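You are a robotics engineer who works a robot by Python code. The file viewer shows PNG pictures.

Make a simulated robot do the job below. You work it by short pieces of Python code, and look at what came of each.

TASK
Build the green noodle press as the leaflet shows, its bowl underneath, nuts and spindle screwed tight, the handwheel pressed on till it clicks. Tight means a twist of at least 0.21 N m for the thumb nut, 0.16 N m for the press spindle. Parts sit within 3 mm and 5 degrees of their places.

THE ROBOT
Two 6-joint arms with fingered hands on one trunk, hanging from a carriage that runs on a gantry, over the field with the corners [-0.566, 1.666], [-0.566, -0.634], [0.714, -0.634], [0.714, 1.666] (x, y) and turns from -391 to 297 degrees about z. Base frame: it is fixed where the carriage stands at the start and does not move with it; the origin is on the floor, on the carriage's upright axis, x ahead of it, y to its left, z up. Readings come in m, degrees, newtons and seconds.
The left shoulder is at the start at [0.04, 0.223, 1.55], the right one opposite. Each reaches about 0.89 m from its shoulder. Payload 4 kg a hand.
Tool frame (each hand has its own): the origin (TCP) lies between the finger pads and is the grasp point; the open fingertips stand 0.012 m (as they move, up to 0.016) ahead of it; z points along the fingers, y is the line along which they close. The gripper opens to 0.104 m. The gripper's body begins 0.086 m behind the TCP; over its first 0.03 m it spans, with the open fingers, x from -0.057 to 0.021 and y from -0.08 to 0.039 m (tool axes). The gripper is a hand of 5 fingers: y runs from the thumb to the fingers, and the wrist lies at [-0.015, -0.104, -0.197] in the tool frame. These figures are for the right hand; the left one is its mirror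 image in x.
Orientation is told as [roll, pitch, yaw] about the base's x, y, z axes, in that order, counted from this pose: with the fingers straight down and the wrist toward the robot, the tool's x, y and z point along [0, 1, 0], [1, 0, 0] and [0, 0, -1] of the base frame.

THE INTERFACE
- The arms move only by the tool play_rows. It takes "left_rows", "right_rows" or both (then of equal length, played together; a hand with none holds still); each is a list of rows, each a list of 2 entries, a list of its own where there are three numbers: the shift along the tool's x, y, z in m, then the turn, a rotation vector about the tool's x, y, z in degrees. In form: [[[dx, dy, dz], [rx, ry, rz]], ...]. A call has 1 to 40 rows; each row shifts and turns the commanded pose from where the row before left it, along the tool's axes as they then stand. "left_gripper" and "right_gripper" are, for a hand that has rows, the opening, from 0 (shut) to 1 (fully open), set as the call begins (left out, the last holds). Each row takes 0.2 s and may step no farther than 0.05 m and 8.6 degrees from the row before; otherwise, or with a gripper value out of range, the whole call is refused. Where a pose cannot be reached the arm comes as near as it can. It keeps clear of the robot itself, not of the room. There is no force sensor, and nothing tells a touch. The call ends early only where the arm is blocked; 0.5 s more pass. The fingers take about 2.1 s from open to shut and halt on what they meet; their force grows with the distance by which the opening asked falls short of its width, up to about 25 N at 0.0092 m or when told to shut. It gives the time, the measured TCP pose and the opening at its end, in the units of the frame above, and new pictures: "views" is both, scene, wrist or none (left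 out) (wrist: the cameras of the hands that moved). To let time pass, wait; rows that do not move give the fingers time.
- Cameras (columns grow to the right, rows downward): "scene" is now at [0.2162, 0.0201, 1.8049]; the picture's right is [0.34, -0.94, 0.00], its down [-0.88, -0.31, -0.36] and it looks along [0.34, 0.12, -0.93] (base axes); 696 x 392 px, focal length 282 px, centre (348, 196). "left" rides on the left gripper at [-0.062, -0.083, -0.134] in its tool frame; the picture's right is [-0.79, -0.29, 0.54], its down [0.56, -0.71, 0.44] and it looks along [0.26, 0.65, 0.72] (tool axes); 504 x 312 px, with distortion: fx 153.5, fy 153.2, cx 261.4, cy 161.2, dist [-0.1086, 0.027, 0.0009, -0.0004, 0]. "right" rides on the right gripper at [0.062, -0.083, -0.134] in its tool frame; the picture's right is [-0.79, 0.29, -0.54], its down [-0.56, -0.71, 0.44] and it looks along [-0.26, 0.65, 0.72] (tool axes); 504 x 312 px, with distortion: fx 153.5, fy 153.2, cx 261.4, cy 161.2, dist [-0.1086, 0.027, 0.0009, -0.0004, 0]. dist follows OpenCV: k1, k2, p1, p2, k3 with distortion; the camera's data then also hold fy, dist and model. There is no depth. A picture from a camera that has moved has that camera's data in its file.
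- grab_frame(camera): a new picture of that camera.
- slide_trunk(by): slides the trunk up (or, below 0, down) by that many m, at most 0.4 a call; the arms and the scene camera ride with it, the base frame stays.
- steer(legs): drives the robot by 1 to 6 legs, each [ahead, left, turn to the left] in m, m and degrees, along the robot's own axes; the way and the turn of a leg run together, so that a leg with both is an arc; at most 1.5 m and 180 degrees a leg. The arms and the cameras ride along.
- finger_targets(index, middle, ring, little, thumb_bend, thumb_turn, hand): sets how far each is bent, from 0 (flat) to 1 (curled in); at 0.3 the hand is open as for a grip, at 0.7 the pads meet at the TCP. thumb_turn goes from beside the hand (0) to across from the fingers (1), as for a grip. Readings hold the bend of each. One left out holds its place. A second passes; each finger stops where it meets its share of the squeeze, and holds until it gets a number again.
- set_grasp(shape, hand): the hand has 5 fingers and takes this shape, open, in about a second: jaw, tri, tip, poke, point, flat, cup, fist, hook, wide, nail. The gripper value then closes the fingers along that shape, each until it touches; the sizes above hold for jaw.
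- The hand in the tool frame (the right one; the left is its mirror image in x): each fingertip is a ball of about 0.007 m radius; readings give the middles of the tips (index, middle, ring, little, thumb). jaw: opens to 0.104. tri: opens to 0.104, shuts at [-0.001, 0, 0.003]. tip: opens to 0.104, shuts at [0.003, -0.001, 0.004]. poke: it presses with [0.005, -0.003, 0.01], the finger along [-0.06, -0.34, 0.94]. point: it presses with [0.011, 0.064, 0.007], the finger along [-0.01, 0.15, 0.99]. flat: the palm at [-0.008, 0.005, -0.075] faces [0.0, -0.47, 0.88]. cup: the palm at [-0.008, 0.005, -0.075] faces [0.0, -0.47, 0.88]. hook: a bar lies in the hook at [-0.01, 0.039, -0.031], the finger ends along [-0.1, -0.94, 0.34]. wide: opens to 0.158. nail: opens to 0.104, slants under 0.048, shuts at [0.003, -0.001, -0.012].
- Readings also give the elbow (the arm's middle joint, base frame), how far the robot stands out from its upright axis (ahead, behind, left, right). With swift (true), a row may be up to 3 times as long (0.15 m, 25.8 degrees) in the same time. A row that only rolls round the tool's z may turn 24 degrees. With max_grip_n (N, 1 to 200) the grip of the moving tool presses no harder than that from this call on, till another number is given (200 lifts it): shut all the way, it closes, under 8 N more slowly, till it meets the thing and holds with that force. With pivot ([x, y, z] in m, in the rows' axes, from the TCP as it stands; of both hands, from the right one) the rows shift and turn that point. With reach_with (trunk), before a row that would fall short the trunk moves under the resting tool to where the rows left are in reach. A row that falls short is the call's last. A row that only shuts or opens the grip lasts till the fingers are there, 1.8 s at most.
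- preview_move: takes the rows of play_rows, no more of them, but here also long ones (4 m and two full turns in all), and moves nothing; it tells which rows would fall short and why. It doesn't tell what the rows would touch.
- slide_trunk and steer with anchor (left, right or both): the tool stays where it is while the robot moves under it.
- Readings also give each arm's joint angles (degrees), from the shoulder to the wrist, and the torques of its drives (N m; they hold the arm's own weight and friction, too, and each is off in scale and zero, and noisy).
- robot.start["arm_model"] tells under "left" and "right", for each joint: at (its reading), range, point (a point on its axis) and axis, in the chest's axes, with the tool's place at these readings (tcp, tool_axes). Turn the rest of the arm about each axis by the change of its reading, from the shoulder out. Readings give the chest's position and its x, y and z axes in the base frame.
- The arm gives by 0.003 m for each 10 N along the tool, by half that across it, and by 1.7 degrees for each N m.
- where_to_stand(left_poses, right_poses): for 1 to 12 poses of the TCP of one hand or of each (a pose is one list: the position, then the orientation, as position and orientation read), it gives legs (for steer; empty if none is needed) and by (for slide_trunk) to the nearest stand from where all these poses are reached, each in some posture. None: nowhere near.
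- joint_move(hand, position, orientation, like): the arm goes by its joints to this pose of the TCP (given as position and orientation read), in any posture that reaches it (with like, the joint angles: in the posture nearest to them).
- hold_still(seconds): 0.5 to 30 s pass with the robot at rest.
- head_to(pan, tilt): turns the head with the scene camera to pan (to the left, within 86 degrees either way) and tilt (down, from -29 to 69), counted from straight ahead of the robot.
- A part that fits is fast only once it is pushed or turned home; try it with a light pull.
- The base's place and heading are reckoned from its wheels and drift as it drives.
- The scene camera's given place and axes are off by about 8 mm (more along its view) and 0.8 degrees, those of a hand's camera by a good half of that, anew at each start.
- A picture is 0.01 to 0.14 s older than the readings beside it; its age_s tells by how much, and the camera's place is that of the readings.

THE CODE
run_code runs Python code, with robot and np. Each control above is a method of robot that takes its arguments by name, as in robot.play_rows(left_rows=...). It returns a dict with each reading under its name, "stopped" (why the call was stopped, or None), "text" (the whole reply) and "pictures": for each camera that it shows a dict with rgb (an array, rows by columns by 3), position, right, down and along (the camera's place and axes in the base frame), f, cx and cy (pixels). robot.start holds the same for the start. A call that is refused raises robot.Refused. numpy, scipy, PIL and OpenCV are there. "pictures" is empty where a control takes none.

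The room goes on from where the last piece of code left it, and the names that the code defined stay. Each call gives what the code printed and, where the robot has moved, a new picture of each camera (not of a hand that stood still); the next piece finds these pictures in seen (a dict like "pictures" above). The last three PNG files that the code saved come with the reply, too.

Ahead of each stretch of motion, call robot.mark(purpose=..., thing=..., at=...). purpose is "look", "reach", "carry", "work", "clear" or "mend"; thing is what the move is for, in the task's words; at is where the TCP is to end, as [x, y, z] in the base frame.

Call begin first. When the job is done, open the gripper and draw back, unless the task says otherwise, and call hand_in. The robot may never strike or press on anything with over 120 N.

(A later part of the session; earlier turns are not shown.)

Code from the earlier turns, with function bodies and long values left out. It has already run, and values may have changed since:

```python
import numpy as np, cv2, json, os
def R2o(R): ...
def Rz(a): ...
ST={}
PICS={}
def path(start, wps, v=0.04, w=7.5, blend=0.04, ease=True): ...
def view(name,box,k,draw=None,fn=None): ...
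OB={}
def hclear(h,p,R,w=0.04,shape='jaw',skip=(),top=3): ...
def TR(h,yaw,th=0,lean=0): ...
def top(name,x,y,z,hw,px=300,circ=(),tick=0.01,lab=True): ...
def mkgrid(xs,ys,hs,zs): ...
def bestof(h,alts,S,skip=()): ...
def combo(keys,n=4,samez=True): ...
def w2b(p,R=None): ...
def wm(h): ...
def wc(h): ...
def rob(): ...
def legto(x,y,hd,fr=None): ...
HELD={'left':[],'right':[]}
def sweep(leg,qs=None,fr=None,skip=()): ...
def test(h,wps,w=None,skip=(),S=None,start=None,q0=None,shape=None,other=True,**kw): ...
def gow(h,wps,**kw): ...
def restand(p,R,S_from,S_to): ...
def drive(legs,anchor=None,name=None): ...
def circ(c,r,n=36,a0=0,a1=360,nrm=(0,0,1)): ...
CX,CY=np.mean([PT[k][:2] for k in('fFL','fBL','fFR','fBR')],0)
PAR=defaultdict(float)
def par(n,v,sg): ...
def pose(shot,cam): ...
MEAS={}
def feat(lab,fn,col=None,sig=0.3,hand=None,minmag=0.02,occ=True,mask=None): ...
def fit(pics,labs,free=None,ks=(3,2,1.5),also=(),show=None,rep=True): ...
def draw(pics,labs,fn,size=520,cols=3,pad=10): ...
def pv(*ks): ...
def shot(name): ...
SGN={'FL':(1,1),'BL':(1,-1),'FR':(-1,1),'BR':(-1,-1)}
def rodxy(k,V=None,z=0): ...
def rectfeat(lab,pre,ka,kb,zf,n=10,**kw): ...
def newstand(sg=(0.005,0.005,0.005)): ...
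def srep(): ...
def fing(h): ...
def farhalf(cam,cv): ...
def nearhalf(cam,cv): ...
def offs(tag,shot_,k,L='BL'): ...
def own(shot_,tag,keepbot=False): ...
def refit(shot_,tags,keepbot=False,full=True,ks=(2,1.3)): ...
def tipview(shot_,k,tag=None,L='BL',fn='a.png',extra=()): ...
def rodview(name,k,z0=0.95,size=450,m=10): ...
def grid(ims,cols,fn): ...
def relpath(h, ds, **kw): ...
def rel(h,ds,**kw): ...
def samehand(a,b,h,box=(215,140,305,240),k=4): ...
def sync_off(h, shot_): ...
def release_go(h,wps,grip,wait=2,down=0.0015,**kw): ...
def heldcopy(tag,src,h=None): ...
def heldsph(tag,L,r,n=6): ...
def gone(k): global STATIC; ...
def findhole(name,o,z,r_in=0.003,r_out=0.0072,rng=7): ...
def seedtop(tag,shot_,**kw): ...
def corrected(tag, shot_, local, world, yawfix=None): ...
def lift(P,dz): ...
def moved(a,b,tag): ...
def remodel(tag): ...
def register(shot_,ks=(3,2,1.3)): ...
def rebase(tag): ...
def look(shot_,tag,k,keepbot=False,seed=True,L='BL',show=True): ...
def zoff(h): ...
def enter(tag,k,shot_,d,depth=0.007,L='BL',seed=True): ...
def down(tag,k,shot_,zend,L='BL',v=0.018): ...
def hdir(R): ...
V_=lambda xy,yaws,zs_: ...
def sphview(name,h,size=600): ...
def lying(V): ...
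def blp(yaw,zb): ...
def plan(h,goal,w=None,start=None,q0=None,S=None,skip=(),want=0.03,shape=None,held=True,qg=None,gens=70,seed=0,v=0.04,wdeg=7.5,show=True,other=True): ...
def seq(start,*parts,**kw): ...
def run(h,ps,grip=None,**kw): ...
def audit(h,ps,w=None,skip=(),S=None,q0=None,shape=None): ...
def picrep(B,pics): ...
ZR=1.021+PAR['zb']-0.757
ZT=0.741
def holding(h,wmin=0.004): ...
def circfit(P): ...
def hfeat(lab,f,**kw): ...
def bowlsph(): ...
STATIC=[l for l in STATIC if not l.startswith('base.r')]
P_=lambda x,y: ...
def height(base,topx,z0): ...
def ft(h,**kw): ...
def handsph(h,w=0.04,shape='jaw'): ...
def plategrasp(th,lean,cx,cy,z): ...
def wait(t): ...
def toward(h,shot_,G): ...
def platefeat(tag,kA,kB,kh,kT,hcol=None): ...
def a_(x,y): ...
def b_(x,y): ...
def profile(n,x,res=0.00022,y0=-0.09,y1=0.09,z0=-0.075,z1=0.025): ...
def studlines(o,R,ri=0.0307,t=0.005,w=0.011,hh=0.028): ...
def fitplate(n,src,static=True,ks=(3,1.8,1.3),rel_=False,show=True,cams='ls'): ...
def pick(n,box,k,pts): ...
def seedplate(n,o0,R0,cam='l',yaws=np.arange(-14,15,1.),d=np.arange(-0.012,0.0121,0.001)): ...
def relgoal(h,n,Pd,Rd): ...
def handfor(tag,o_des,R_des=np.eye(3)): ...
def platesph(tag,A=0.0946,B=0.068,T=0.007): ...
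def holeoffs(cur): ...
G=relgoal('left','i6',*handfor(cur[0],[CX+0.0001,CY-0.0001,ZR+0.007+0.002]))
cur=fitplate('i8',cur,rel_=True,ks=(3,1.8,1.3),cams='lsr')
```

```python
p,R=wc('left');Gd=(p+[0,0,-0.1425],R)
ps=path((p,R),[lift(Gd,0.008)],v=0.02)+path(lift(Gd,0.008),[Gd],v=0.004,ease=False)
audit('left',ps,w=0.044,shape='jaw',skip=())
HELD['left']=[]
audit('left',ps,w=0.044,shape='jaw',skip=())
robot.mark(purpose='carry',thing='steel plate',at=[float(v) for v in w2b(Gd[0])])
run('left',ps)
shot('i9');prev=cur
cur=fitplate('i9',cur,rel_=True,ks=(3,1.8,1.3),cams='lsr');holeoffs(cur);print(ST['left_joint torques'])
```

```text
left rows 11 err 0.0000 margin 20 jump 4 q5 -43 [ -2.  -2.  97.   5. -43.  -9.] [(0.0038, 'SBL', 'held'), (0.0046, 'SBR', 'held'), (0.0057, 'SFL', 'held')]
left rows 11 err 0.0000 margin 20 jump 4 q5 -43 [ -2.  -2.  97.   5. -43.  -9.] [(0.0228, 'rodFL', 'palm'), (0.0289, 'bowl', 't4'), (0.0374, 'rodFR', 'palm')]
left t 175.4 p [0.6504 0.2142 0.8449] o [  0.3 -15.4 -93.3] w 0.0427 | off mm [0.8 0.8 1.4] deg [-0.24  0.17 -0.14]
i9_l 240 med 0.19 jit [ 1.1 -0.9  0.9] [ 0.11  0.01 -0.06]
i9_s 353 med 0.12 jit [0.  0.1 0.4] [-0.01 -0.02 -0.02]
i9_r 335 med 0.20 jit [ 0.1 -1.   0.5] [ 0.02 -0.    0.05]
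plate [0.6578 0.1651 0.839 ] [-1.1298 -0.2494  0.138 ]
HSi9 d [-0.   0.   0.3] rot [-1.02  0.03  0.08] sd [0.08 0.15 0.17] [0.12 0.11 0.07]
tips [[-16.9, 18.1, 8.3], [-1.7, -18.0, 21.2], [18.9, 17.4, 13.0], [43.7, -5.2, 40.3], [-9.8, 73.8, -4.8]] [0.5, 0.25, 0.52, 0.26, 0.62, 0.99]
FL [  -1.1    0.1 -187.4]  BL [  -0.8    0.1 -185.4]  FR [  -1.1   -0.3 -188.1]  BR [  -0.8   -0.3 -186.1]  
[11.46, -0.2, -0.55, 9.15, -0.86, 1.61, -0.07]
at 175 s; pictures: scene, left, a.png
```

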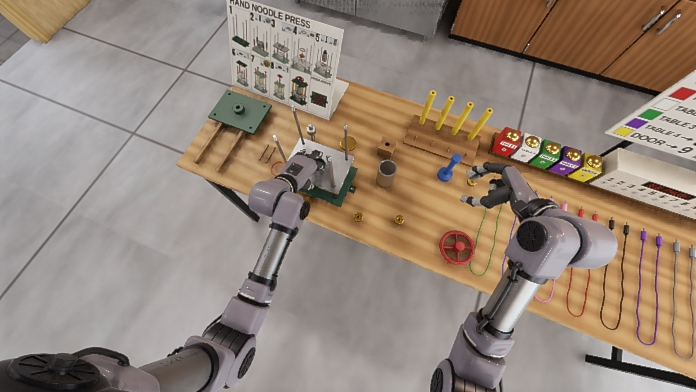

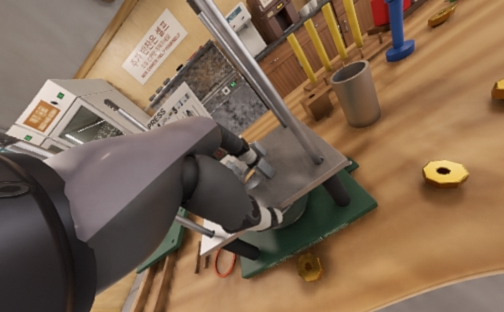

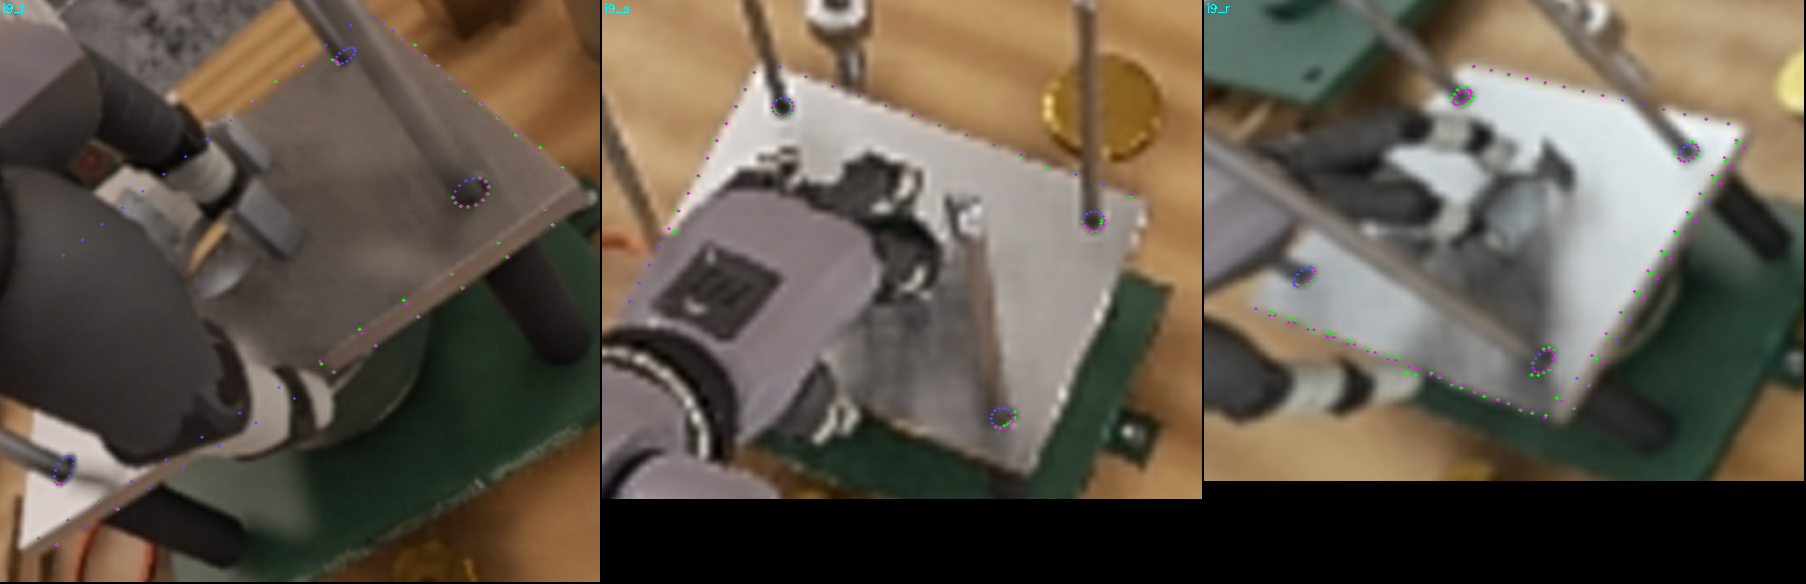

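```python
ZS=0.8365
OB['splate']=('b',np.array([CX,CY,ZS-0.0035]),np.array([0.0946,0.068,0.0035]))
for k,(su,sv) in SGN.items():
    OB['stud'+k]=('b',np.array([CX+su*0.0235,CY+sv*0.0235,ZS+0.0135]),np.array([0.0025,0.0055,0.0135]),Rz(45*su*sv))
OB['battens']=('b',np.array([1.04,0.215,0.752]),np.array([0.06,0.08,0.011]))
D=np.array([PAR['Dx'],PAR['Dy'],0.7535])
for h in('left','right'):
    print(h)
    for yaw in range(-220,61,10):
        print(yaw,[hclear(h,D,TR(h,yaw,th),0.07,'tri',skip=('table','die'),top=1)[0] for th in (0,8)])
```

```text
left
-220 [(0.0324, 'base', 'd0'), (0.0339, 'base', 'd0')]
-210 [(0.0391, 'base', 'd0'), (0.0407, 'base', 'd0')]
-200 [(0.0401, 'block', 'f1'), (0.038, 'block', 'f1')]
-190 [(0.0314, 'rodBL', 'cam'), (0.0376, 'block', 'f1')]
-180 [(0.0192, 'rodBL', 'cam'), (0.0378, 'rodBL', 'cam')]
-170 [(0.0166, 'rodBL', 'cam'), (0.0288, 'rodBL', 'cam')]
-160 [(0.0244, 'studBL', 'cam'), (0.0276, 'rodBL', 'cam')]
-150 [(0.02, 'studBL', 'cam'), (0.0346, 'rodBL', 'cam')]
-140 [(0.0156, 'rodBL', 'wrist'), (0.0325, 'rodBL', 'wrist')]
-130 [(0.0087, 'rodBL', 'wrist'), (0.0155, 'rodBL', 'wrist')]
-120 [(0.0005, 'rodBR', 'cam'), (0.0037, 'rodBL', 'wrist')]
-110 [(-0.0187, 'rodBR', 'cam'), (0.0013, 'rodBR', 'cam')]
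-100 [(-0.0128, 'rodBR', 'cam'), (-0.0115, 'rodBR', 'cam')]
-90 [(0.0066, 'rodBR', 'cam'), (-0.0068, 'rodBR', 'cam')]
-80 [(-0.0034, 'rodBR', 'wrist'), (0.009, 'rodBR', 'cam')]
-70 [(-0.0212, 'rodBR', 'wrist'), (0.0043, 'rodBR', 'wrist')]
-60 [(-0.0306, 'rodBR', 'wrist'), (-0.0152, 'rodBR', 'wrist')]
-50 [(-0.0165, 'rodBR', 'wrist'), (-0.0347, 'rodBR', 'wrist')]
-40 [(0.0016, 'rodBR', 'wrist'), (-0.0251, 'rodBR', 'wrist')]
-30 [(0.0175, 'rodBR', 'wrist'), (-0.0068, 'rodBR', 'wrist')]
-20 [(0.0283, 'splate', 'palm'), (0.0094, 'rodBR', 'wrist')]
-10 [(0.0294, 'splate', 'palm'), (0.0153, 'splate', 'palm')]
0 [(0.0299, 'splate', 'palm'), (0.0175, 'splate', 'palm')]
10 [(0.0276, 'splate', 'palm'), (0.0195, 'splate', 'palm')]
20 [(0.0256, 'splate', 'palm'), (0.0201, 'splate', 'palm')]
30 [(0.025, 'splate', 'palm'), (0.0204, 'splate', 'palm')]
40 [(0.026, 'splate', 'palm'), (0.022, 'splate', 'palm')]
50 [(0.0267, 'base', 'd1'), (0.0252, 'splate', 'palm')]
60 [(0.0228, 'base', 'd1'), (0.0217, 'base', 'd1')]
right
-220 [(0.026, 'splate', 'palm'), (0.022, 'splate', 'palm')]
-210 [(0.025, 'splate', 'palm'), (0.0204, 'splate', 'palm')]
-200 [(0.0256, 'splate', 'palm'), (0.0201, 'splate', 'palm')]
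-190 [(0.0276, 'splate', 'palm'), (0.0195, 'splate', 'palm')]
-180 [(0.0299, 'splate', 'palm'), (0.0175, 'splate', 'palm')]
-170 [(0.0294, 'splate', 'palm'), (0.0095, 'rodBL', 'wrist')]
-160 [(0.0199, 'rodBL', 'wrist'), (0.0015, 'rodBL', 'wrist')]
-150 [(0.0102, 'rodBL', 'wrist'), (0.0052, 'rodBL', 'wrist')]
-140 [(0.0093, 'rodBL', 'wrist'), (0.0108, 'splate', 'wrist')]
-130 [(0.0176, 'rodBL', 'wrist'), (0.0099, 'splate', 'wrist')]
-120 [(0.0186, 'splate', 'wrist'), (0.0103, 'splate', 'wrist')]
-110 [(0.0182, 'splate', 'wrist'), (-0.0056, 'rodBR', 'wrist')]
-100 [(0.0031, 'rodBR', 'wrist'), (-0.0235, 'rodBR', 'wrist')]
-90 [(-0.015, 'rodBR', 'wrist'), (-0.0361, 'rodBR', 'wrist')]
-80 [(-0.03, 'rodBR', 'wrist'), (-0.0168, 'rodBR', 'wrist')]
-70 [(-0.0226, 'rodBR', 'wrist'), (0.0027, 'rodBR', 'wrist')]
-60 [(-0.0049, 'rodBR', 'wrist'), (0.0103, 'rodBR', 'cam')]
-50 [(0.0082, 'rodBR', 'cam'), (-0.0057, 'rodBR', 'cam')]
-40 [(-0.0112, 'rodBR', 'cam'), (-0.012, 'rodBR', 'cam')]
-30 [(-0.0202, 'rodBR', 'cam'), (0.0, 'rodBR', 'cam')]
-20 [(-0.0011, 'rodBR', 'cam'), (0.0169, 'rodBR', 'cam')]
-10 [(0.0183, 'rodBR', 'cam'), (0.0344, 'rodBR', 'cam')]
0 [(0.0374, 'rodBR', 'cam'), (0.0432, 'spindle', 'f0')]
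10 [(0.0426, 'spindle', 'f0'), (0.0424, 'spindle', 'f0')]
20 [(0.0419, 'spindle', 'f1'), (0.0416, 'spindle', 'f1')]
30 [(0.0391, 'base', 'd0'), (0.0407, 'base', 'd0')]
40 [(0.0324, 'base', 'd0'), (0.0339, 'base', 'd0')]
50 [(0.0271, 'base', 'd0'), (0.0285, 'base', 'd0')]
60 [(0.0232, 'base', 'd0'), (0.0244, 'base', 'd0')]
at 175 s; pictures: none, as the robot has not moved
```

```python
import time;t0=time.time()
def colz(h,xy,yaws,zs,th=0,lean=0): return {y:[(np.array([xy[0],xy[1],z]),TR(h,y,th,lean)) for z in zs] for y in yaws}
SG=mkgrid(np.arange(0.15,0.72,0.04),np.arange(0.30,0.96,0.04),np.arange(-170,1,10),[1.28,1.36,1.44])
SK=('die','oring','barrel','plunger')
TK={}
TK['dieL']=bestof('left',colz('left',D,[-200,-185,-170,-155,-145,-15,0,15],[0.80,0.7535]),SG,SK)
TK['dieR']=bestof('right',colz('right',D,[-180,-170,-125,-5,10,25,40],[0.80,0.7535]),SG,SK)
TK['inL']=bestof('left',colz('left',(CX,CY),[-97,-90,-83],[0.89,0.849]),SG,SK)
TK['inR']=bestof('right',colz('right',(CX,CY),[-97,-90,-83],[0.89,0.849]),SG,SK)
TK['ringL']=bestof('left',colz('left',(0.805,0.192),[-160,-140,-120,-100,-85],[0.80,0.754]),SG,SK)
TK['ringR']=bestof('right',colz('right',(0.805,0.192),[-140,-120,-100,-85],[0.80,0.754]),SG,SK)
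print(time.time()-t0,{k:int(v[0].max()) for k,v in TK.items()})
for ks in (['dieL','inL'],['dieR','inR'],['dieL','inL','ringL'],['dieR','inL'],['dieR','ringL'],['inR','inL'],['inR','ringL'],['inL','ringL']): combo(ks,n=3)
```

```text
72.98800730705261 {'dieL': 45, 'dieR': 52, 'inL': 50, 'inR': 50, 'ringL': 53, 'ringR': 49}
['dieL', 'inL'] n ok 534
    [  0.19   0.58 -90.     1.28] 26.3 [-15, -90]
    [  0.15   0.46 -80.     1.36] 25.8 [-15, -97]
    [  0.35   0.46 -90.     1.44] 25.4 [-155, -90]
['dieR', 'inR'] n ok 672
    [  0.47   0.7  -20.     1.36] 29.8 [-5, -83]
    [  0.43   0.7  -20.     1.36] 29.5 [-5, -83]
    [  0.55   0.7  -30.     1.36] 29.2 [-5, -90]
['dieL', 'inL', 'ringL'] n ok 460
    [  0.19   0.58 -90.     1.28] 26.3 [-15, -90, -120]
    [  0.15   0.46 -80.     1.36] 25.8 [-15, -97, -100]
    [  0.35   0.46 -90.     1.44] 25.4 [-155, -90, -140]
['dieR', 'inL'] n ok 35
    [  0.23   0.3  -30.     1.44] 10.6 [40, -97]
    [  0.19   0.42 -40.     1.28] 9.1 [40, -97]
    [  0.15   0.3  -20.     1.44] 8.8 [10, -97]
['dieR', 'ringL'] n ok 478
    [  0.35   0.54 -50.     1.28] 18.0 [40, -140]
    [  0.35   0.54 -50.     1.36] 18.0 [10, -120]
    [  0.43   0.58 -60.     1.28] 17.8 [25, -140]
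['inR', 'inL'] n ok 0
['inR', 'ringL'] n ok 0
    [  0.71   0.78 -80.     1.28] 4.6 [-83, -160]
    [  0.67   0.82 -80.     1.28] 3.4 [-83, -120]
    [  0.71   0.74 -80.     1.36] 3.4 [-83, -140]
['inL', 'ringL'] n ok 1910
    [   0.47    0.86 -120.      1.28] 40.3 [-90, -140]
    [   0.67    0.94 -130.      1.28] 39.8 [-90, -85]
    [   0.63    0.94 -130.      1.28] 39.7 [-90, -85]
at 175 s; pictures: none, as the robot has not moved
```

```python
t0=time.time()
YL=[-180,-150,-120,-90,-60,-30,0];YR=[-150,-120,-90,-60,-30,0,30]
SK2=SK+('Y1','Y2','Y3','Y4')
TK['barL']=bestof('left',colz('left',(0.4545,0.0927),YL,[0.95,0.82]),SG,SK)
TK['barR']=bestof('right',colz('right',(0.4545,0.0927),YR,[0.95,0.82]),SG,SK)
TK['pluL']=bestof('left',colz('left',(0.271,-0.001),YL,[0.95,0.853]),SG,SK)
TK['pluR']=bestof('right',colz('right',(0.271,-0.001),YR,[0.95,0.853]),SG,SK)
TK['topL']=bestof('left',colz('left',(CX,CY),[-150,-120,-90,-60,-30,0],[1.08,0.93]),SG,SK)
TK['topR']=bestof('right',colz('right',(CX,CY),[-120,-90,-60,-30,0,30],[1.08,0.93]),SG,SK)
print(time.time()-t0)
for ks in (['dieL','inL','ringL','barL','topL'],['dieL','inL','ringL','barL','pluL','topL'],['barR','pluR','topR'],['barL','pluL','topL'],['dieR','inR','barR','topR'],['dieR','inR','barR','pluR','topR']): combo(ks,n=5)
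```

```text
152.71826481819153
['dieL', 'inL', 'ringL', 'barL', 'topL'] n ok 44
    [  0.19   0.5  -80.     1.36] 19.7 [-15, -97, -100, -120, -150]
    [  0.15   0.5  -80.     1.36] 16.3 [-15, -97, -100, -120, -150]
    [  0.15   0.42 -70.     1.36] 15.2 [-15, -97, -100, -120, -150]
    [  0.15   0.46 -70.     1.36] 15.0 [-15, -97, -100, -120, -120]
    [  0.23   0.62 -90.     1.28] 14.8 [-15, -90, -120, -120, -150]
['dieL', 'inL', 'ringL', 'barL', 'pluL', 'topL'] n ok 7
    [  0.19   0.62 -90.     1.28] 10.0 [-15, -90, -120, -90, -150, -150]
    [  0.23   0.62 -90.     1.28] 9.3 [-15, -90, -120, -120, -180, -150]
    [  0.19   0.54 -90.     1.36] 7.1 [-15, -90, -100, -120, -180, -30]
    [  0.15   0.62 -90.     1.28] 6.1 [-15, -90, -100, -120, -150, -150]
    [  0.15   0.58 -80.     1.28] 5.9 [-15, -97, -100, -90, -180, -120]
['barR', 'pluR', 'topR'] n ok 767
    [  0.27   0.78 -20.     1.44] 35.7 [-90, -120, 0]
    [  0.23   0.74 -20.     1.44] 34.2 [0, -120, -30]
    [  0.23   0.86 -20.     1.36] 33.9 [-60, -90, -30]
    [  0.39   0.78 -30.     1.44] 33.5 [-90, -120, 0]
    [  0.27   0.74 -20.     1.44] 33.4 [-90, -120, 0]
['barL', 'pluL', 'topL'] n ok 78
    [   0.19    0.78 -110.      1.28] 27.6 [-90, -120, -150]
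    [   0.15    0.74 -100.      1.28] 24.4 [-90, -120, -60]
    [   0.15    0.7  -100.      1.28] 24.4 [-90, -150, -150]
    [   0.19    0.7  -100.      1.28] 24.4 [-120, -150, -150]
    [   0.15    0.7  -100.      1.36] 23.7 [-90, -120, -150]
['dieR', 'inR', 'barR', 'topR'] n ok 186
    [0.23 0.54 0.   1.44] 19.4 [10, -83, -90, 30]
    [  0.27   0.58 -10.     1.44] 19.2 [-5, -83, -90, 30]
    [0.23 0.58 0.   1.44] 19.1 [-5, -83, -90, 30]
    [  0.55   0.7  -40.     1.36] 19.1 [-5, -83, -120, 30]
    [  0.31   0.66 -20.     1.36] 19.0 [-5, -83, -90, 0]
['dieR', 'inR', 'barR', 'pluR', 'topR'] n ok 34
    [0.15 0.5  0.   1.44] 14.3 [-5, -83, -60, -120, 30]
    [  0.59   0.7  -50.     1.28] 13.0 [10, -83, 30, 0, 0]
    [  0.55   0.66 -40.     1.36] 12.8 [-5, -83, -120, 30, 30]
    [  0.67   0.62 -50.     1.44] 12.8 [-5, -83, 30, -150, 30]
    [0.19 0.46 0.   1.44] 12.2 [25, -97, -90, -120, 30]
at 175 s; pictures: none, as the robot has not moved
```

```python
t0=time.time()
SG2=mkgrid(np.arange(0.15,0.72,0.04),np.arange(0.26,0.80,0.04),np.arange(-90,11,10),[1.40,1.44,1.48,1.52,1.56])
TY={}
YR=[-120,-90,-60,-30,0,30]
for k in ('Y1','Y4'): TY[k]=bestof('right',colz('right',(PAR[k+'x'],PAR[k+'y']),YR,[0.95,0.893]),SG2,SK2)
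for k in SGN: TY[k]=bestof('right',colz('right',rodxy(k),YR,[1.175,1.08,0.982]),SG2,SK2)
TY['plu']=bestof('right',colz('right',(0.271,-0.001),YR,[0.95,0.853]),SG2,SK)
TY['bar']=bestof('right',colz('right',(0.4545,0.0927),YR,[0.95,0.82]),SG2,SK)
TY['top']=bestof('right',colz('right',(CX,CY),YR,[1.08,0.93]),SG2,SK)
def combo2(TK,SG,keys,n=5):
    sc=np.array([TK[k][0] for k in keys]);t=sc.min(0);print(keys,'n ok',(t>5).sum())
    for i in np.argsort(-t)[:n]:
        if t[i]>0: print('   ',SG[i].round(2),round(t[i],1),[(TK[k][1][i],int(TK[k][0][i])) for k in keys])
print(time.time()-t0)
for ks in (['Y1','Y4','FL','BL','FR','BR'],['Y1','Y4','FL','BL','FR','BR','plu','top'],['Y1','Y4','FL','BL','FR','BR','plu','bar','top']): combo2(TY,SG2,ks)
```

```text
225.7937159538269
['Y1', 'Y4', 'FL', 'BL', 'FR', 'BR'] n ok 158
    [  0.19   0.66 -10.     1.44] 19.4 [(-60, 19), (-120, 32), (0, 19), (0, 26), (30, 21), (30, 38)]
    [  0.15   0.66 -10.     1.4 ] 19.1 [(-60, 25), (-120, 29), (-30, 19), (-30, 25), (30, 19), (0, 30)]
    [  0.19   0.62 -10.     1.48] 19.1 [(-60, 20), (-120, 34), (-30, 22), (0, 29), (30, 19), (30, 33)]
    [  0.15   0.54 -10.     1.52] 18.2 [(-90, 23), (-120, 40), (30, 24), (0, 29), (0, 18), (30, 28)]
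    [  0.15   0.62 -10.     1.44] 18.1 [(-60, 28), (-120, 33), (-30, 21), (-30, 27), (30, 18), (0, 28)]
['Y1', 'Y4', 'FL', 'BL', 'FR', 'BR', 'plu', 'top'] n ok 148
    [  0.19   0.62 -10.     1.48] 19.1 [(-60, 20), (-120, 34), (-30, 22), (0, 29), (30, 19), (30, 33), (-120, 27), (0, 37)]
    [  0.15   0.54 -10.     1.52] 18.2 [(-90, 23), (-120, 40), (30, 24), (0, 29), (0, 18), (30, 28), (-90, 29), (30, 32)]
    [  0.15   0.62 -10.     1.44] 18.1 [(-60, 28), (-120, 33), (-30, 21), (-30, 27), (30, 18), (0, 28), (-120, 22), (0, 31)]
    [  0.15   0.5  -10.     1.56] 17.9 [(-90, 17), (-120, 37), (30, 19), (0, 22), (30, 18), (30, 27), (-90, 32), (30, 27)]
    [0.15 0.58 0.   1.52] 17.5 [(-90, 17), (-120, 22), (0, 29), (0, 37), (30, 17), (-30, 20), (-120, 23), (30, 44)]
['Y1', 'Y4', 'FL', 'BL', 'FR', 'BR', 'plu', 'bar', 'top'] n ok 148
    [  0.19   0.62 -10.     1.48] 19.1 [(-60, 20), (-120, 34), (-30, 22), (0, 29), (30, 19), (30, 33), (-120, 27), (30, 36), (0, 37)]
    [  0.15   0.54 -10.     1.52] 18.2 [(-90, 23), (-120, 40), (30, 24), (0, 29), (0, 18), (30, 28), (-90, 29), (30, 39), (30, 32)]
    [  0.15   0.62 -10.     1.44] 18.1 [(-60, 28), (-120, 33), (-30, 21), (-30, 27), (30, 18), (0, 28), (-120, 22), (30, 41), (0, 31)]
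    [  0.15   0.5  -10.     1.56] 17.9 [(-90, 17), (-120, 37), (30, 19), (0, 22), (30, 18), (30, 27), (-90, 32), (30, 33), (30, 27)]
    [0.15 0.58 0.   1.52] 17.5 [(-90, 17), (-120, 22), (0, 29), (0, 37), (30, 17), (-30, 20), (-120, 23), (-90, 32), (30, 44)]
at 175 s; pictures: none, as the robot has not moved
```

```python
keys=['dieL','inL','ringL'];sc=np.array([TK[k][0] for k in keys]);t=sc.min(0);m=np.where(np.abs(SG[:,3]-1.36)<1e-3)[0]
for i in m[np.argsort(-t[m])[:14]]: print(SG[i].round(2),round(t[i],1),[(TK[k][1][i],int(TK[k][0][i])) for k in keys],int(TK['barL'][0][i]),int(TK['topL'][0][i]))
def zt(n,x,y,z,hw,**k): return top(n,x,y,z,hw,**k)
ims=[top(n,PAR['Dx'],PAR['Dy'],0.7506,0.045,px=450) for n in ('h8_s','i1_r','i7_r')]+[top(n,0.8055,0.192,0.7445,0.045,px=450) for n in ('h8_l','i1_l','i5_l')]
grid(ims,3,'a.png')
```

```text
[  0.15   0.46 -80.     1.36] 25.8 [(-15, 25), (-97, 27), (-100, 29)] 17 4
[   0.27    0.58 -100.      1.36] 25.3 [(-15, 25), (-90, 26), (-140, 36)] 21 -1
[  0.23   0.5  -90.     1.36] 24.4 [(-15, 25), (-97, 24), (-140, 34)] 14 -1
[  0.23   0.54 -90.     1.36] 23.6 [(-15, 23), (-90, 26), (-120, 37)] 21 -1
[   0.31    0.58 -100.      1.36] 22.7 [(-15, 25), (-97, 22), (-160, 37)] 20 -1
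[  0.19   0.42 -80.     1.36] 22.1 [(-15, 22), (-90, 23), (-120, 39)] 9 -1
[  0.15   0.42 -80.     1.36] 21.7 [(-15, 26), (-83, 21), (-100, 30)] 10 -1
[  0.19   0.46 -80.     1.36] 21.4 [(-15, 21), (-97, 26), (-120, 34)] 16 -1
[  0.27   0.54 -90.     1.36] 21.3 [(-15, 21), (-97, 23), (-140, 40)] 14 -1
[  0.19   0.5  -90.     1.36] 21.2 [(-15, 29), (-83, 21), (-120, 32)] 15 -1
[  0.19   0.54 -90.     1.36] 21.2 [(-15, 21), (-90, 31), (-100, 25)] 22 7
[   0.35    0.58 -100.      1.36] 20.5 [(-15, 22), (-83, 20), (-160, 48)] 10 -1
[  0.19   0.5  -80.     1.36] 20.4 [(-15, 20), (-97, 27), (-100, 27)] 19 29
[   0.23    0.58 -100.      1.36] 20.4 [(-15, 23), (-83, 20), (-120, 27)] 21 -1
at 175 s; pictures: a.png
```

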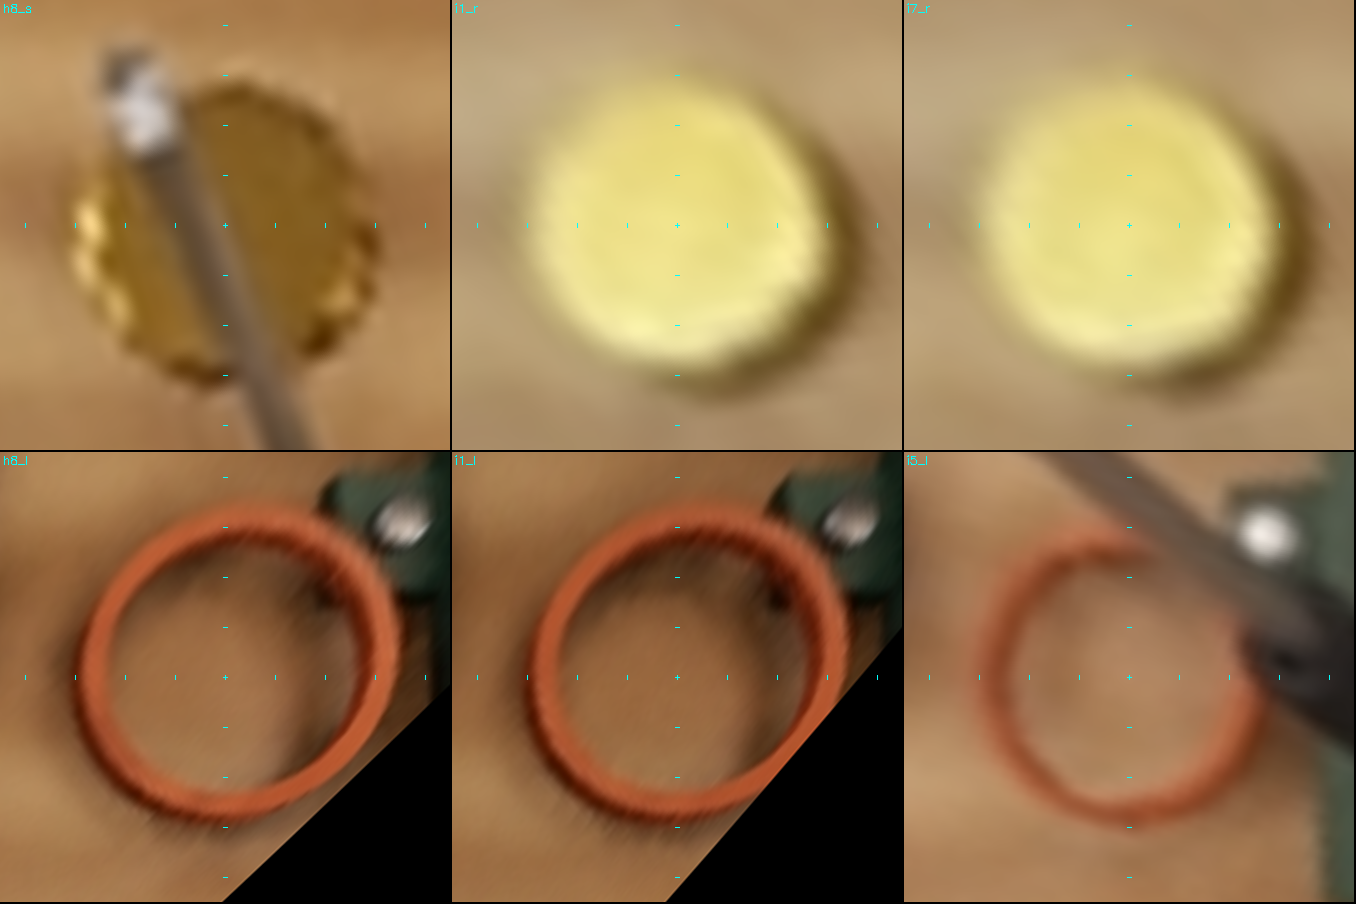

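```python
SA=np.array([0.23,0.54,-90,1.361]);D=np.array([PAR['Dx'],PAR['Dy'],0.7535])
Rdie=TR('left',-18)
Hn=(np.array([D[0],D[1]+0.0,1.065]),Rdie)
Hp=restand(*Hn,SA,rob());print(Hp[0],R2o(Hp[1]))
p,R=wc('left');p=p-[0,0,0.003]
up1=(p+[0,0.003,0.04],R);up2=(np.array([p[0],p[1]+0.005,1.04]),R)
wps=[up1,up2,Hp]
q=test('left',wps,w=0.075,start=(p,R),shape='jaw',blend=0.05,skip=('splate',))
leg=legto(*SA[:3]);print(leg);sweep(leg,{'left':q})
test('left',[(D+[0,0,0.05],Rdie),(D,Rdie)],w=0.075,start=Hn,q0=q,S=SA,shape='jaw',skip=('die','table'))
robot.mark(purpose='carry',thing='steel plate',at=[float(v) for v in w2b(p)])
rel('left',[[0.0004,0,-0.0035]],v=0.003)
robot.mark(purpose='clear',thing='steel plate',at=[float(v) for v in w2b(up2[0])])
ft('left',index=0.42,middle=0.42,ring=0.40,thumb_bend=0.43)
shot('j0');cur=fitplate('j0',cur,rel_=False,ks=(3,1.8,1.3),cams='lsr');holeoffs(cur)
```

```text
[0.7971 0.206  1.0656] [  0.    0.  -15.3]
left rows 17 err 0.0000 margin 7 jump 7 q5 -46 other 0.279 [  30.    4.   95.  -33. -108.   55.] [(0.0047, 'studFR', 't0'), (0.0103, 'studFL', 't2'), (0.0181, 'studBR', 't0')]
[0.17505857434305552, -0.15308060763781495, -2.700000000000003]
sweep left [(0.0364, 'rodBL', 't1'), (0.0428, 'rodFL', 't4'), (0.0688, 'rodFR', 'fore')]
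sweep right [(0.1273, 'leaf3', 'palm'), (0.1928, 'plunger', 't1'), (0.2313, 'tins', 'd1')]
left rows 9 err 0.0000 margin 9 jump 11 q5 -61 other 0.324 [ 22.   3.  47. -37. -61.  88.] [(0.0287, 'spindle', 'f3'), (0.0287, 'splate', 'palm'), (0.0313, 'rodBR', 'wr')]
left t 176.0 p [0.6505 0.214  0.8444] o [  0.3 -15.4 -93.3] w 0.0427 | off mm [0.5 0.6 4.4] deg [-0.24  0.17 -0.14]
[0.42, 0.42, 0.4, 0.26, 0.42, 1.0] [[-8.6, 43.3, 3.5], [9.8, 42.6, 3.6], [30.6, 46.0, 1.7], [54.2, 57.5, -20.0], [2.3, -43.0, 3.2]] 0.0723 None
j0_l 225 med 0.20 jit [ 1.8 -0.3  0.8] [ 0.16 -0.01 -0.1 ]
j0_s 352 med 0.11 jit [-0.   0.1  0.2] [-0.01 -0.02 -0.02]
j0_r 312 med 0.19 jit [ 0.1 -1.1  0.4] [ 0.03 -0.02  0.04]
plate [0.6577 0.1649 0.8387] [-0.2922 -0.571   0.1749]
HSj0 d [-1.8  0.1 -0.9] rot [ 0.68 -0.31  0.14] sd [0.09 0.2  0.22] [0.12 0.13 0.08]
tips [[-18.3, 7.4, 9.6], [0.1, 6.9, 9.1], [20.7, 2.9, 11.7], [44.1, -4.1, 35.4], [-2.6, 90.1, -12.2]] [0.42, 0.42, 0.4, 0.26, 0.42, 1.0]
FL [  -1.2    0.1 -186.5]  BL [  -0.8    0.1 -186. ]  FR [  -1.2   -0.5 -188. ]  BR [  -0.8   -0.5 -187.5]
at 178 s; pictures: scene, left, a.png
```

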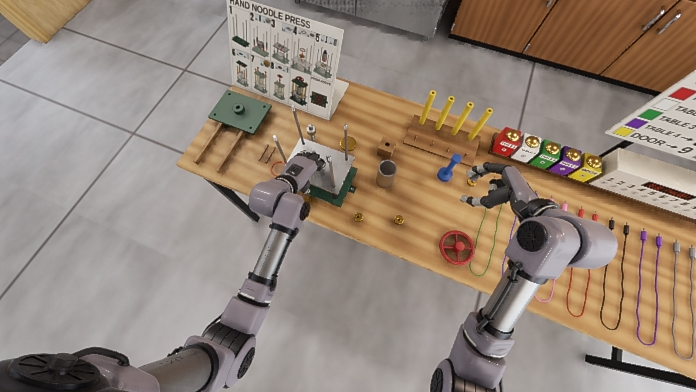

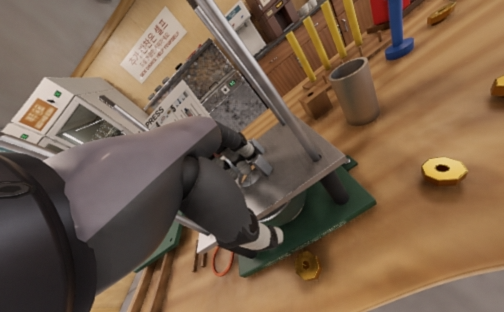

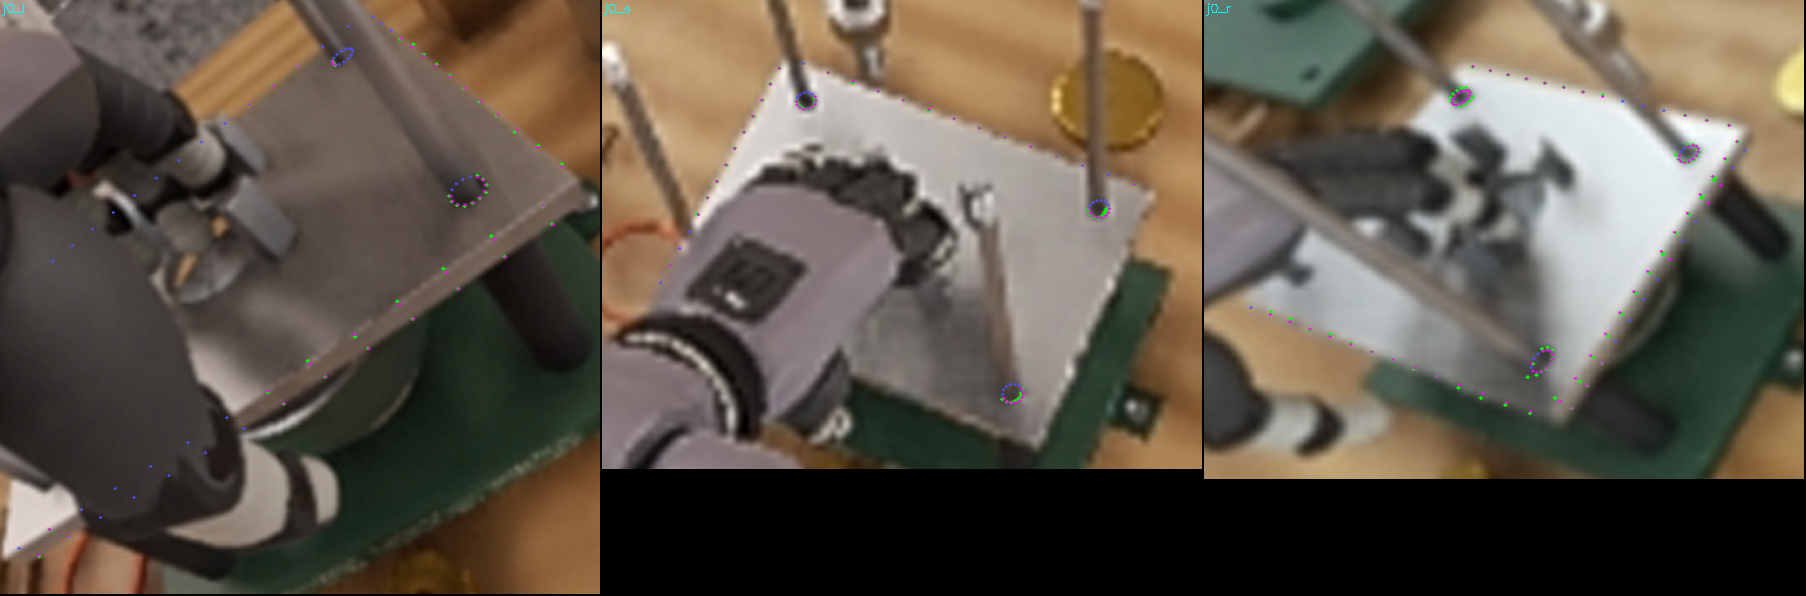

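```python
p,R=wc('left')
up1=(p+[0,0.001,0.045],R);up2=(np.array([p[0],p[1]+0.005,1.04]),R)
Rdie=TR('left',-22);Hn=(np.array([D[0],D[1]+0.01,1.06]),Rdie);Hp=restand(*Hn,SA,rob())
wps=[up1,up2,Hp]
q=test('left',wps,w=0.075,shape='jaw',blend=0.05,skip=('splate',))
sweep(legto(*SA[:3]),{'left':q})
robot.mark(purpose='clear',thing='steel plate',at=[float(v) for v in w2b(up2[0])])
gow('left',wps,blend=0.05)
shot('j1')
robot.mark(purpose='reach',thing='brass die',at=[float(v) for v in w2b(D)])
r=drive([legto(*SA[:3])]);newstand()
shot('j2');register('j2')
```

```text
left rows 17 err 0.0000 margin 8 jump 7 q5 -46 other 0.283 [  27.    5.   99.  -31. -107.   52.] [(0.0054, 'studFR', 't0'), (0.0104, 'studFL', 't2'), (0.0166, 'studBR', 't0')]
sweep left [(0.0319, 'rodFL', 't4'), (0.0338, 'rodBL', 't1'), (0.0559, 'rodBR', 't4')]
sweep right [(0.1272, 'leaf3', 'palm'), (0.1927, 'plunger', 't1'), (0.2312, 'tins', 'd1')]
left t 181.5 p [0.7968 0.2172 1.0596] o [ -0.2   0.2 -19.3] w 0.0722 | off mm [-0.7  1.8 -0.9] deg [-0.12  0.25  0.04]
left t 183.5 p [0.6287 0.0196 1.0589] o [ -0.1   0.  -22. ] w 0.0722 | off mm [0. 0. 0.] deg [0. 0. 0.]
right t 183.5 p [0.093  0.0087 1.0501] o [ 40.    0.2 -94.6] w 0.0446 | off mm [0. 0. 0.] deg [0. 0. 0.]
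robot [0.233, 0.544, -89.8] stand 9 []
j2_s 266 med 0.12 jit [-0.1  0.1  0.6] [-0.   -0.04 -0.01]
j2_l 55 med 0.21 jit [-0.3  0.5  0.5] [ 0.02 -0.03 -0.01]
j2_r 216 med 0.17 jit [ 0.4 -0.9  1.4] [ 0.01 -0.01  0.04]
stand 9 [-1.2  0.1] 0.036
at 184 s; pictures: scene, right, left
```

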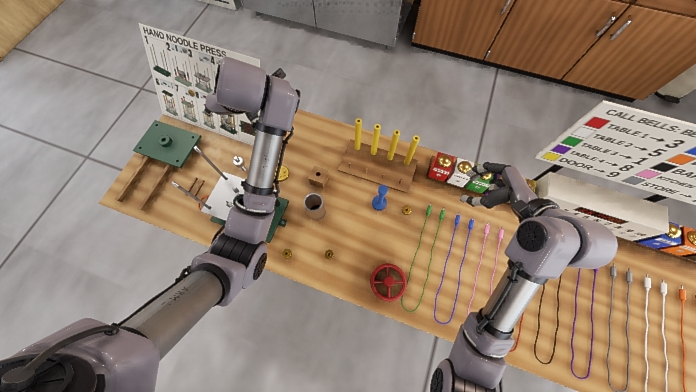

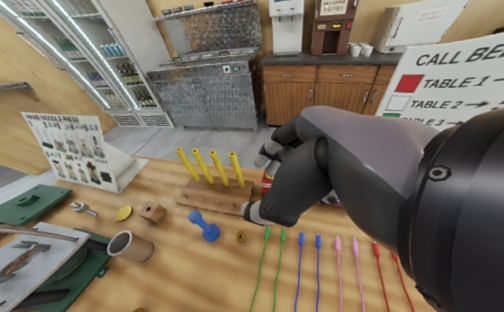

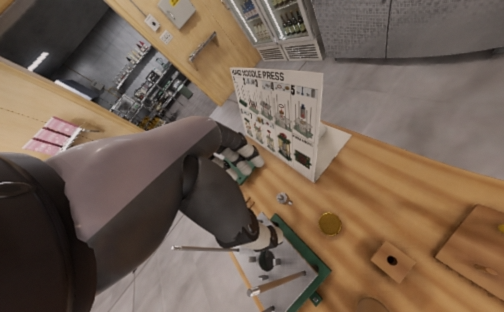

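```python
par('ux',CX,0.002);par('uy',CY,0.002);par('ua',0,0.02);par('uz',0.838,0.003)
rectfeat('splate','u','tA','tB',lambda V:V['uz'],n=12)
feat('splate.H',lambda V,c:circ([V['ux'],V['uy'],V['uz']],V['tH'],24),sig=0.4)
LP=['splate.'+k for k in 'LRFBH']
pics=['j1_s','j1_l','j1_r','j2_s','j2_l','j2_r']
fit(pics,LP+STATIC,free=lambda k:k in('ux','uy','ua','uz') or k.startswith(('j:j1','j:j2')),ks=(2.5,1.5))
pv('ux','uy','ua','uz');draw(pics,LP,'a.png',size=450)
Rdie=TR('left',-15)
wps=[(np.array([D[0]+0.002,D[1]-0.004,0.96]),Rdie),(D+[0,0,0.032],Rdie)]
test('left',wps+[(D,Rdie)],w=0.075,shape='jaw',skip=('die','table'))
```

```text
j1_s 258 med 0.12 jit [0.1 0.1 0.1] [-0. -0.  0.]
j1_l 201 med 0.20 jit [ 1.2 -1.1  1.3] [ 0.03  0.03 -0.09]
j1_r 274 med 0.19 jit [ 0.2 -0.5  0.6] [ 0.02 -0.02  0.04]
j2_s 277 med 0.12 jit [-0.1  0.1  0.6] [-0.   -0.04 -0.01]
j2_l 79 med 0.21 jit [-0.3  0.5  0.5] [ 0.01 -0.05 -0.02]
j2_r 243 med 0.18 jit [ 0.6 -1.   1.4] [ 0.05 -0.01  0.03]
ux=0.6582(0.1) uy=0.1649(0.1) ua=-0.0013(2.2) uz=0.8378(0.2)
left rows 9 err 0.0000 margin 11 jump 11 q5 -62 other 0.320 [ 24.   2.  43. -39. -62.  91.] [(0.0288, 'splate', 'palm'), (0.0305, 'spindle', 'f3'), (0.0317, 'barrel', 'wr')]
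at 184 s; pictures: a.png
```

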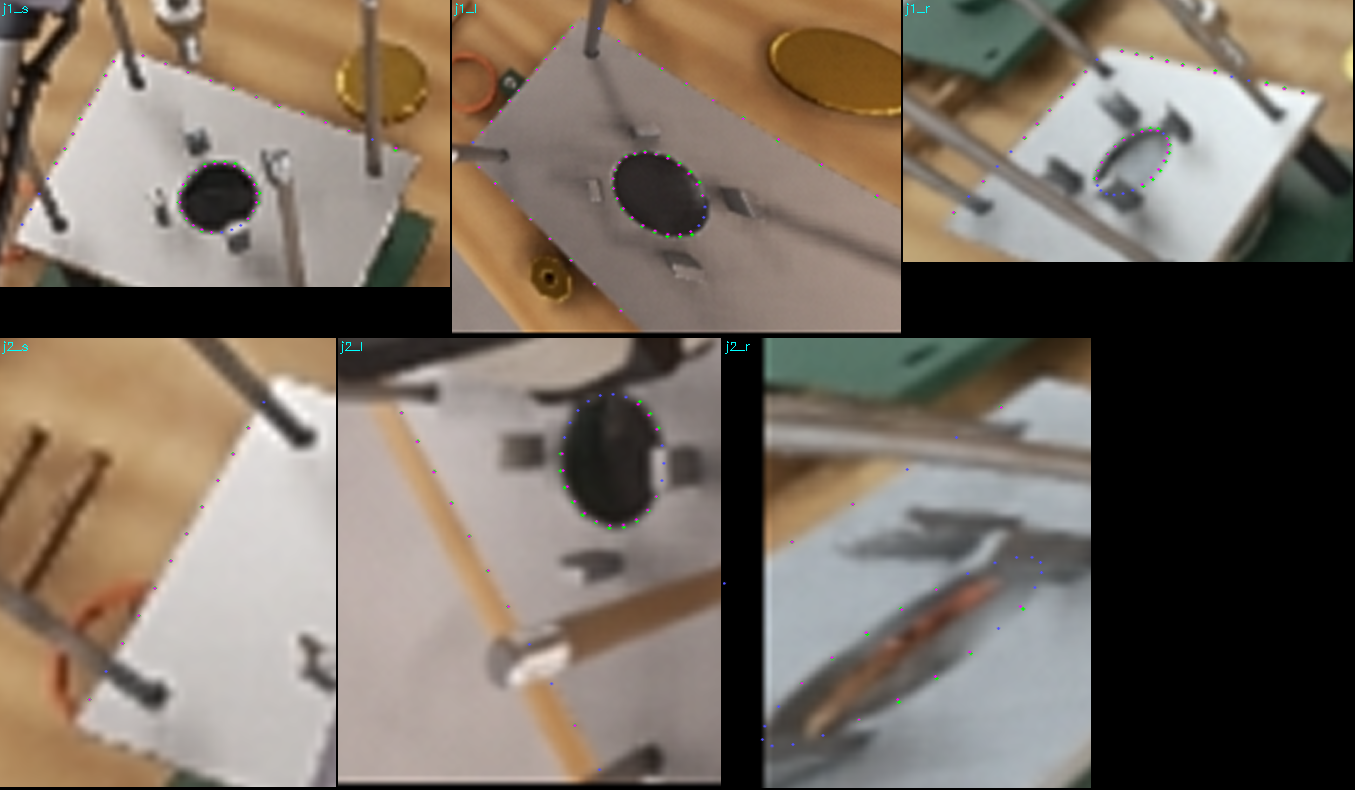

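```python
ZS=0.8378
OB['splate']=('b',np.array([PAR['ux'],PAR['uy'],ZS-0.004]),np.array([0.0946,0.068,0.004]))
for k,(su,sv) in SGN.items():
    OB['stud'+k]=('b',np.array([PAR['ux']+su*0.0235,PAR['uy']+sv*0.0235,ZS+0.0135]),np.array([0.0025,0.0055,0.0135]),Rz(45*su*sv))
STATIC+=LP
robot.mark(purpose='reach',thing='brass die',at=[float(v) for v in w2b(D)])
gow('left',wps,blend=0.05)
shot('j3')
fit(['j3_s','j3_l','j3_r'],STATIC,free=lambda k:k.startswith('j:j3'),ks=(2.5,1.5))
view('j3_l',(190,110,430,312),5,fn='a.png');fing('left');print(ST['left_fingertips'])
```

```text
left t 185.7 p [0.625  0.008  0.7848] o [  0.    0.1 -15.1] w 0.0722 | off mm [ 0.3 -0.2 -0.7] deg [ 0.03  0.1  -0.06]
j3_s 289 med 0.13 jit [0.1 0.3 0.5] [ 0.   -0.03 -0.02]
j3_l 56 med 0.25 jit [ 0.7  0.9 -0. ] [-0.02 -0.   -0.06]
j3_r 157 med 0.16 jit [ 0.7 -0.2  1.6] [-0.01  0.03 -0.02]
left w 0.0722 bend [0.42, 0.42, 0.4, 0.26, 0.42, 1.0] tips [[-8.6, 43.3, 3.5], [10.0, 43.6, 3.6], [2.3, -43.0, 3.2]]
[[-0.0086, 0.0433, 0.0035], [0.01, 0.0436, 0.0036], [0.0306, 0.046, 0.0017], [0.0542, 0.0575, -0.02], [0.0023, -0.043, 0.0032]]
at 186 s; pictures: scene, left, a.png
```

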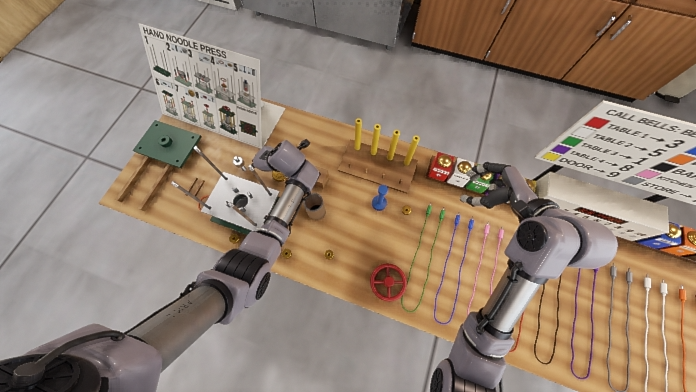

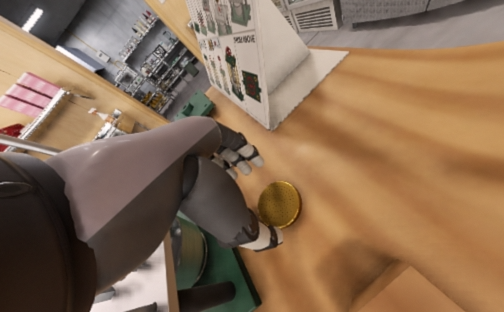

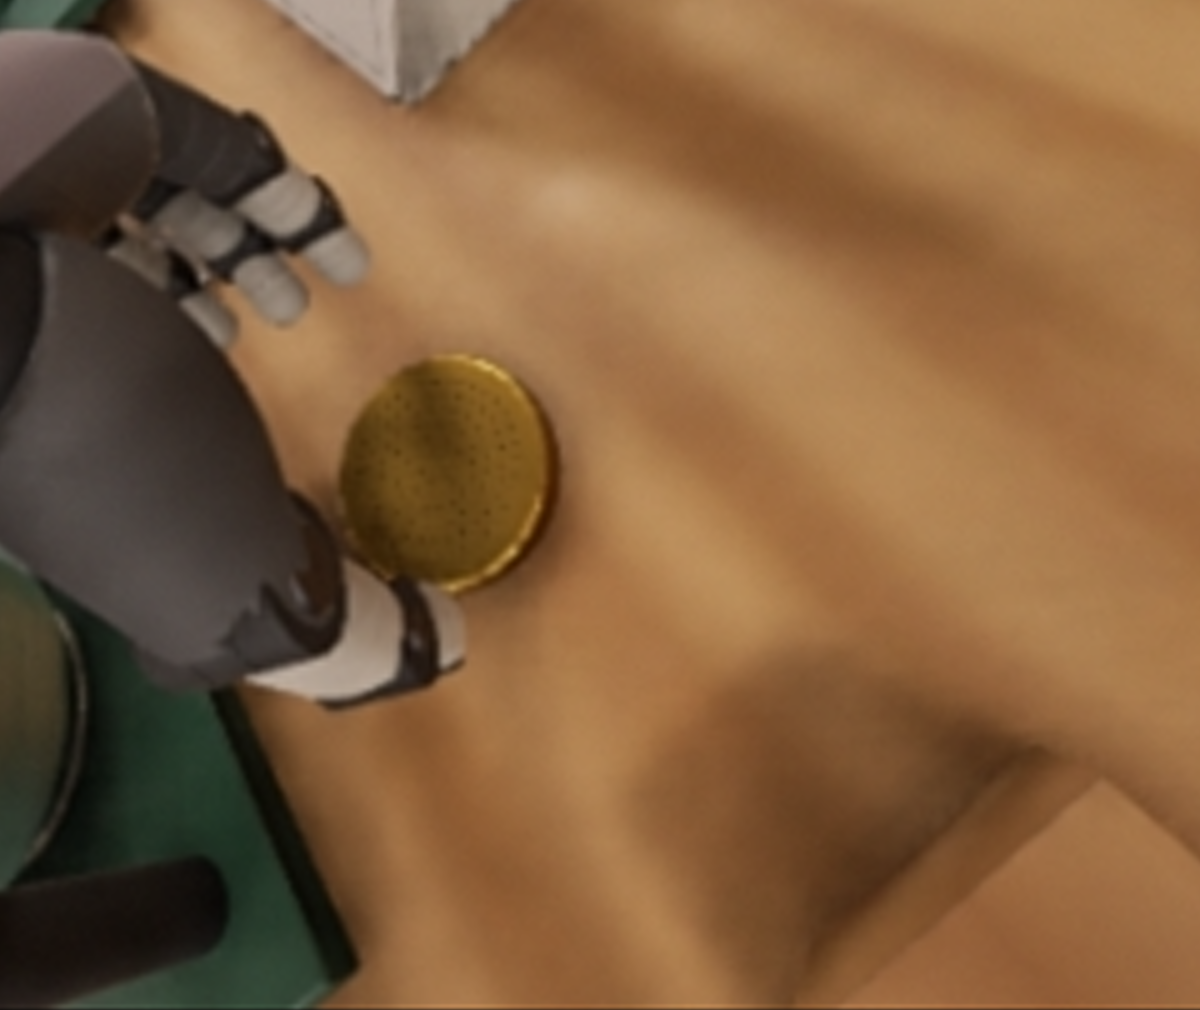

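```python
if 'die.o' in STATIC: STATIC.remove('die.o')
for k in [k for k in MEAS if k[1]=='die.o']: MEAS.pop(k)
par('Dx',0.6236,0.003);par('Dy',0.0082,0.003);par('Dz',0.749,0.003);par('Dr',0.029,0.003);par('D0',ZT+0.0005,0.0007)
feat('die.t',lambda V,c:circ([V['Dx'],V['Dy'],V['Dz']],V['Dr'],32),mask=farhalf,sig=0.3)
feat('die.b',lambda V,c:circ([V['Dx'],V['Dy'],V['D0']],V['Dr'],32),mask=nearhalf,sig=0.4)
pics=['j3_l','j2_l','j1_l','j1_s','j1_r','j2_r','j0_s']
fit(pics,['die.t','die.b'],free=lambda k:k in('Dx','Dy','Dz','Dr','D0') or k.startswith('j:j3:left'),ks=(2.5,1.5,1.2),rep=False)
pv('Dx','Dy','Dz','Dr','D0');draw(pics,['die.t','die.b'],'a.png',size=450,cols=4)
print(pose('j3','left')[0],wm('left')[0],wc('left')[0])
```

```text
Dx=0.6223(0.1) Dy=0.0081(0.1) Dz=0.7518(0.3) Dr=0.0277(0.1) D0=0.7411(0.4)
[0.6239 0.0089 0.7849] [0.6239 0.0081 0.7848] [0.6236 0.0082 0.7855]
at 186 s; pictures: a.png
```

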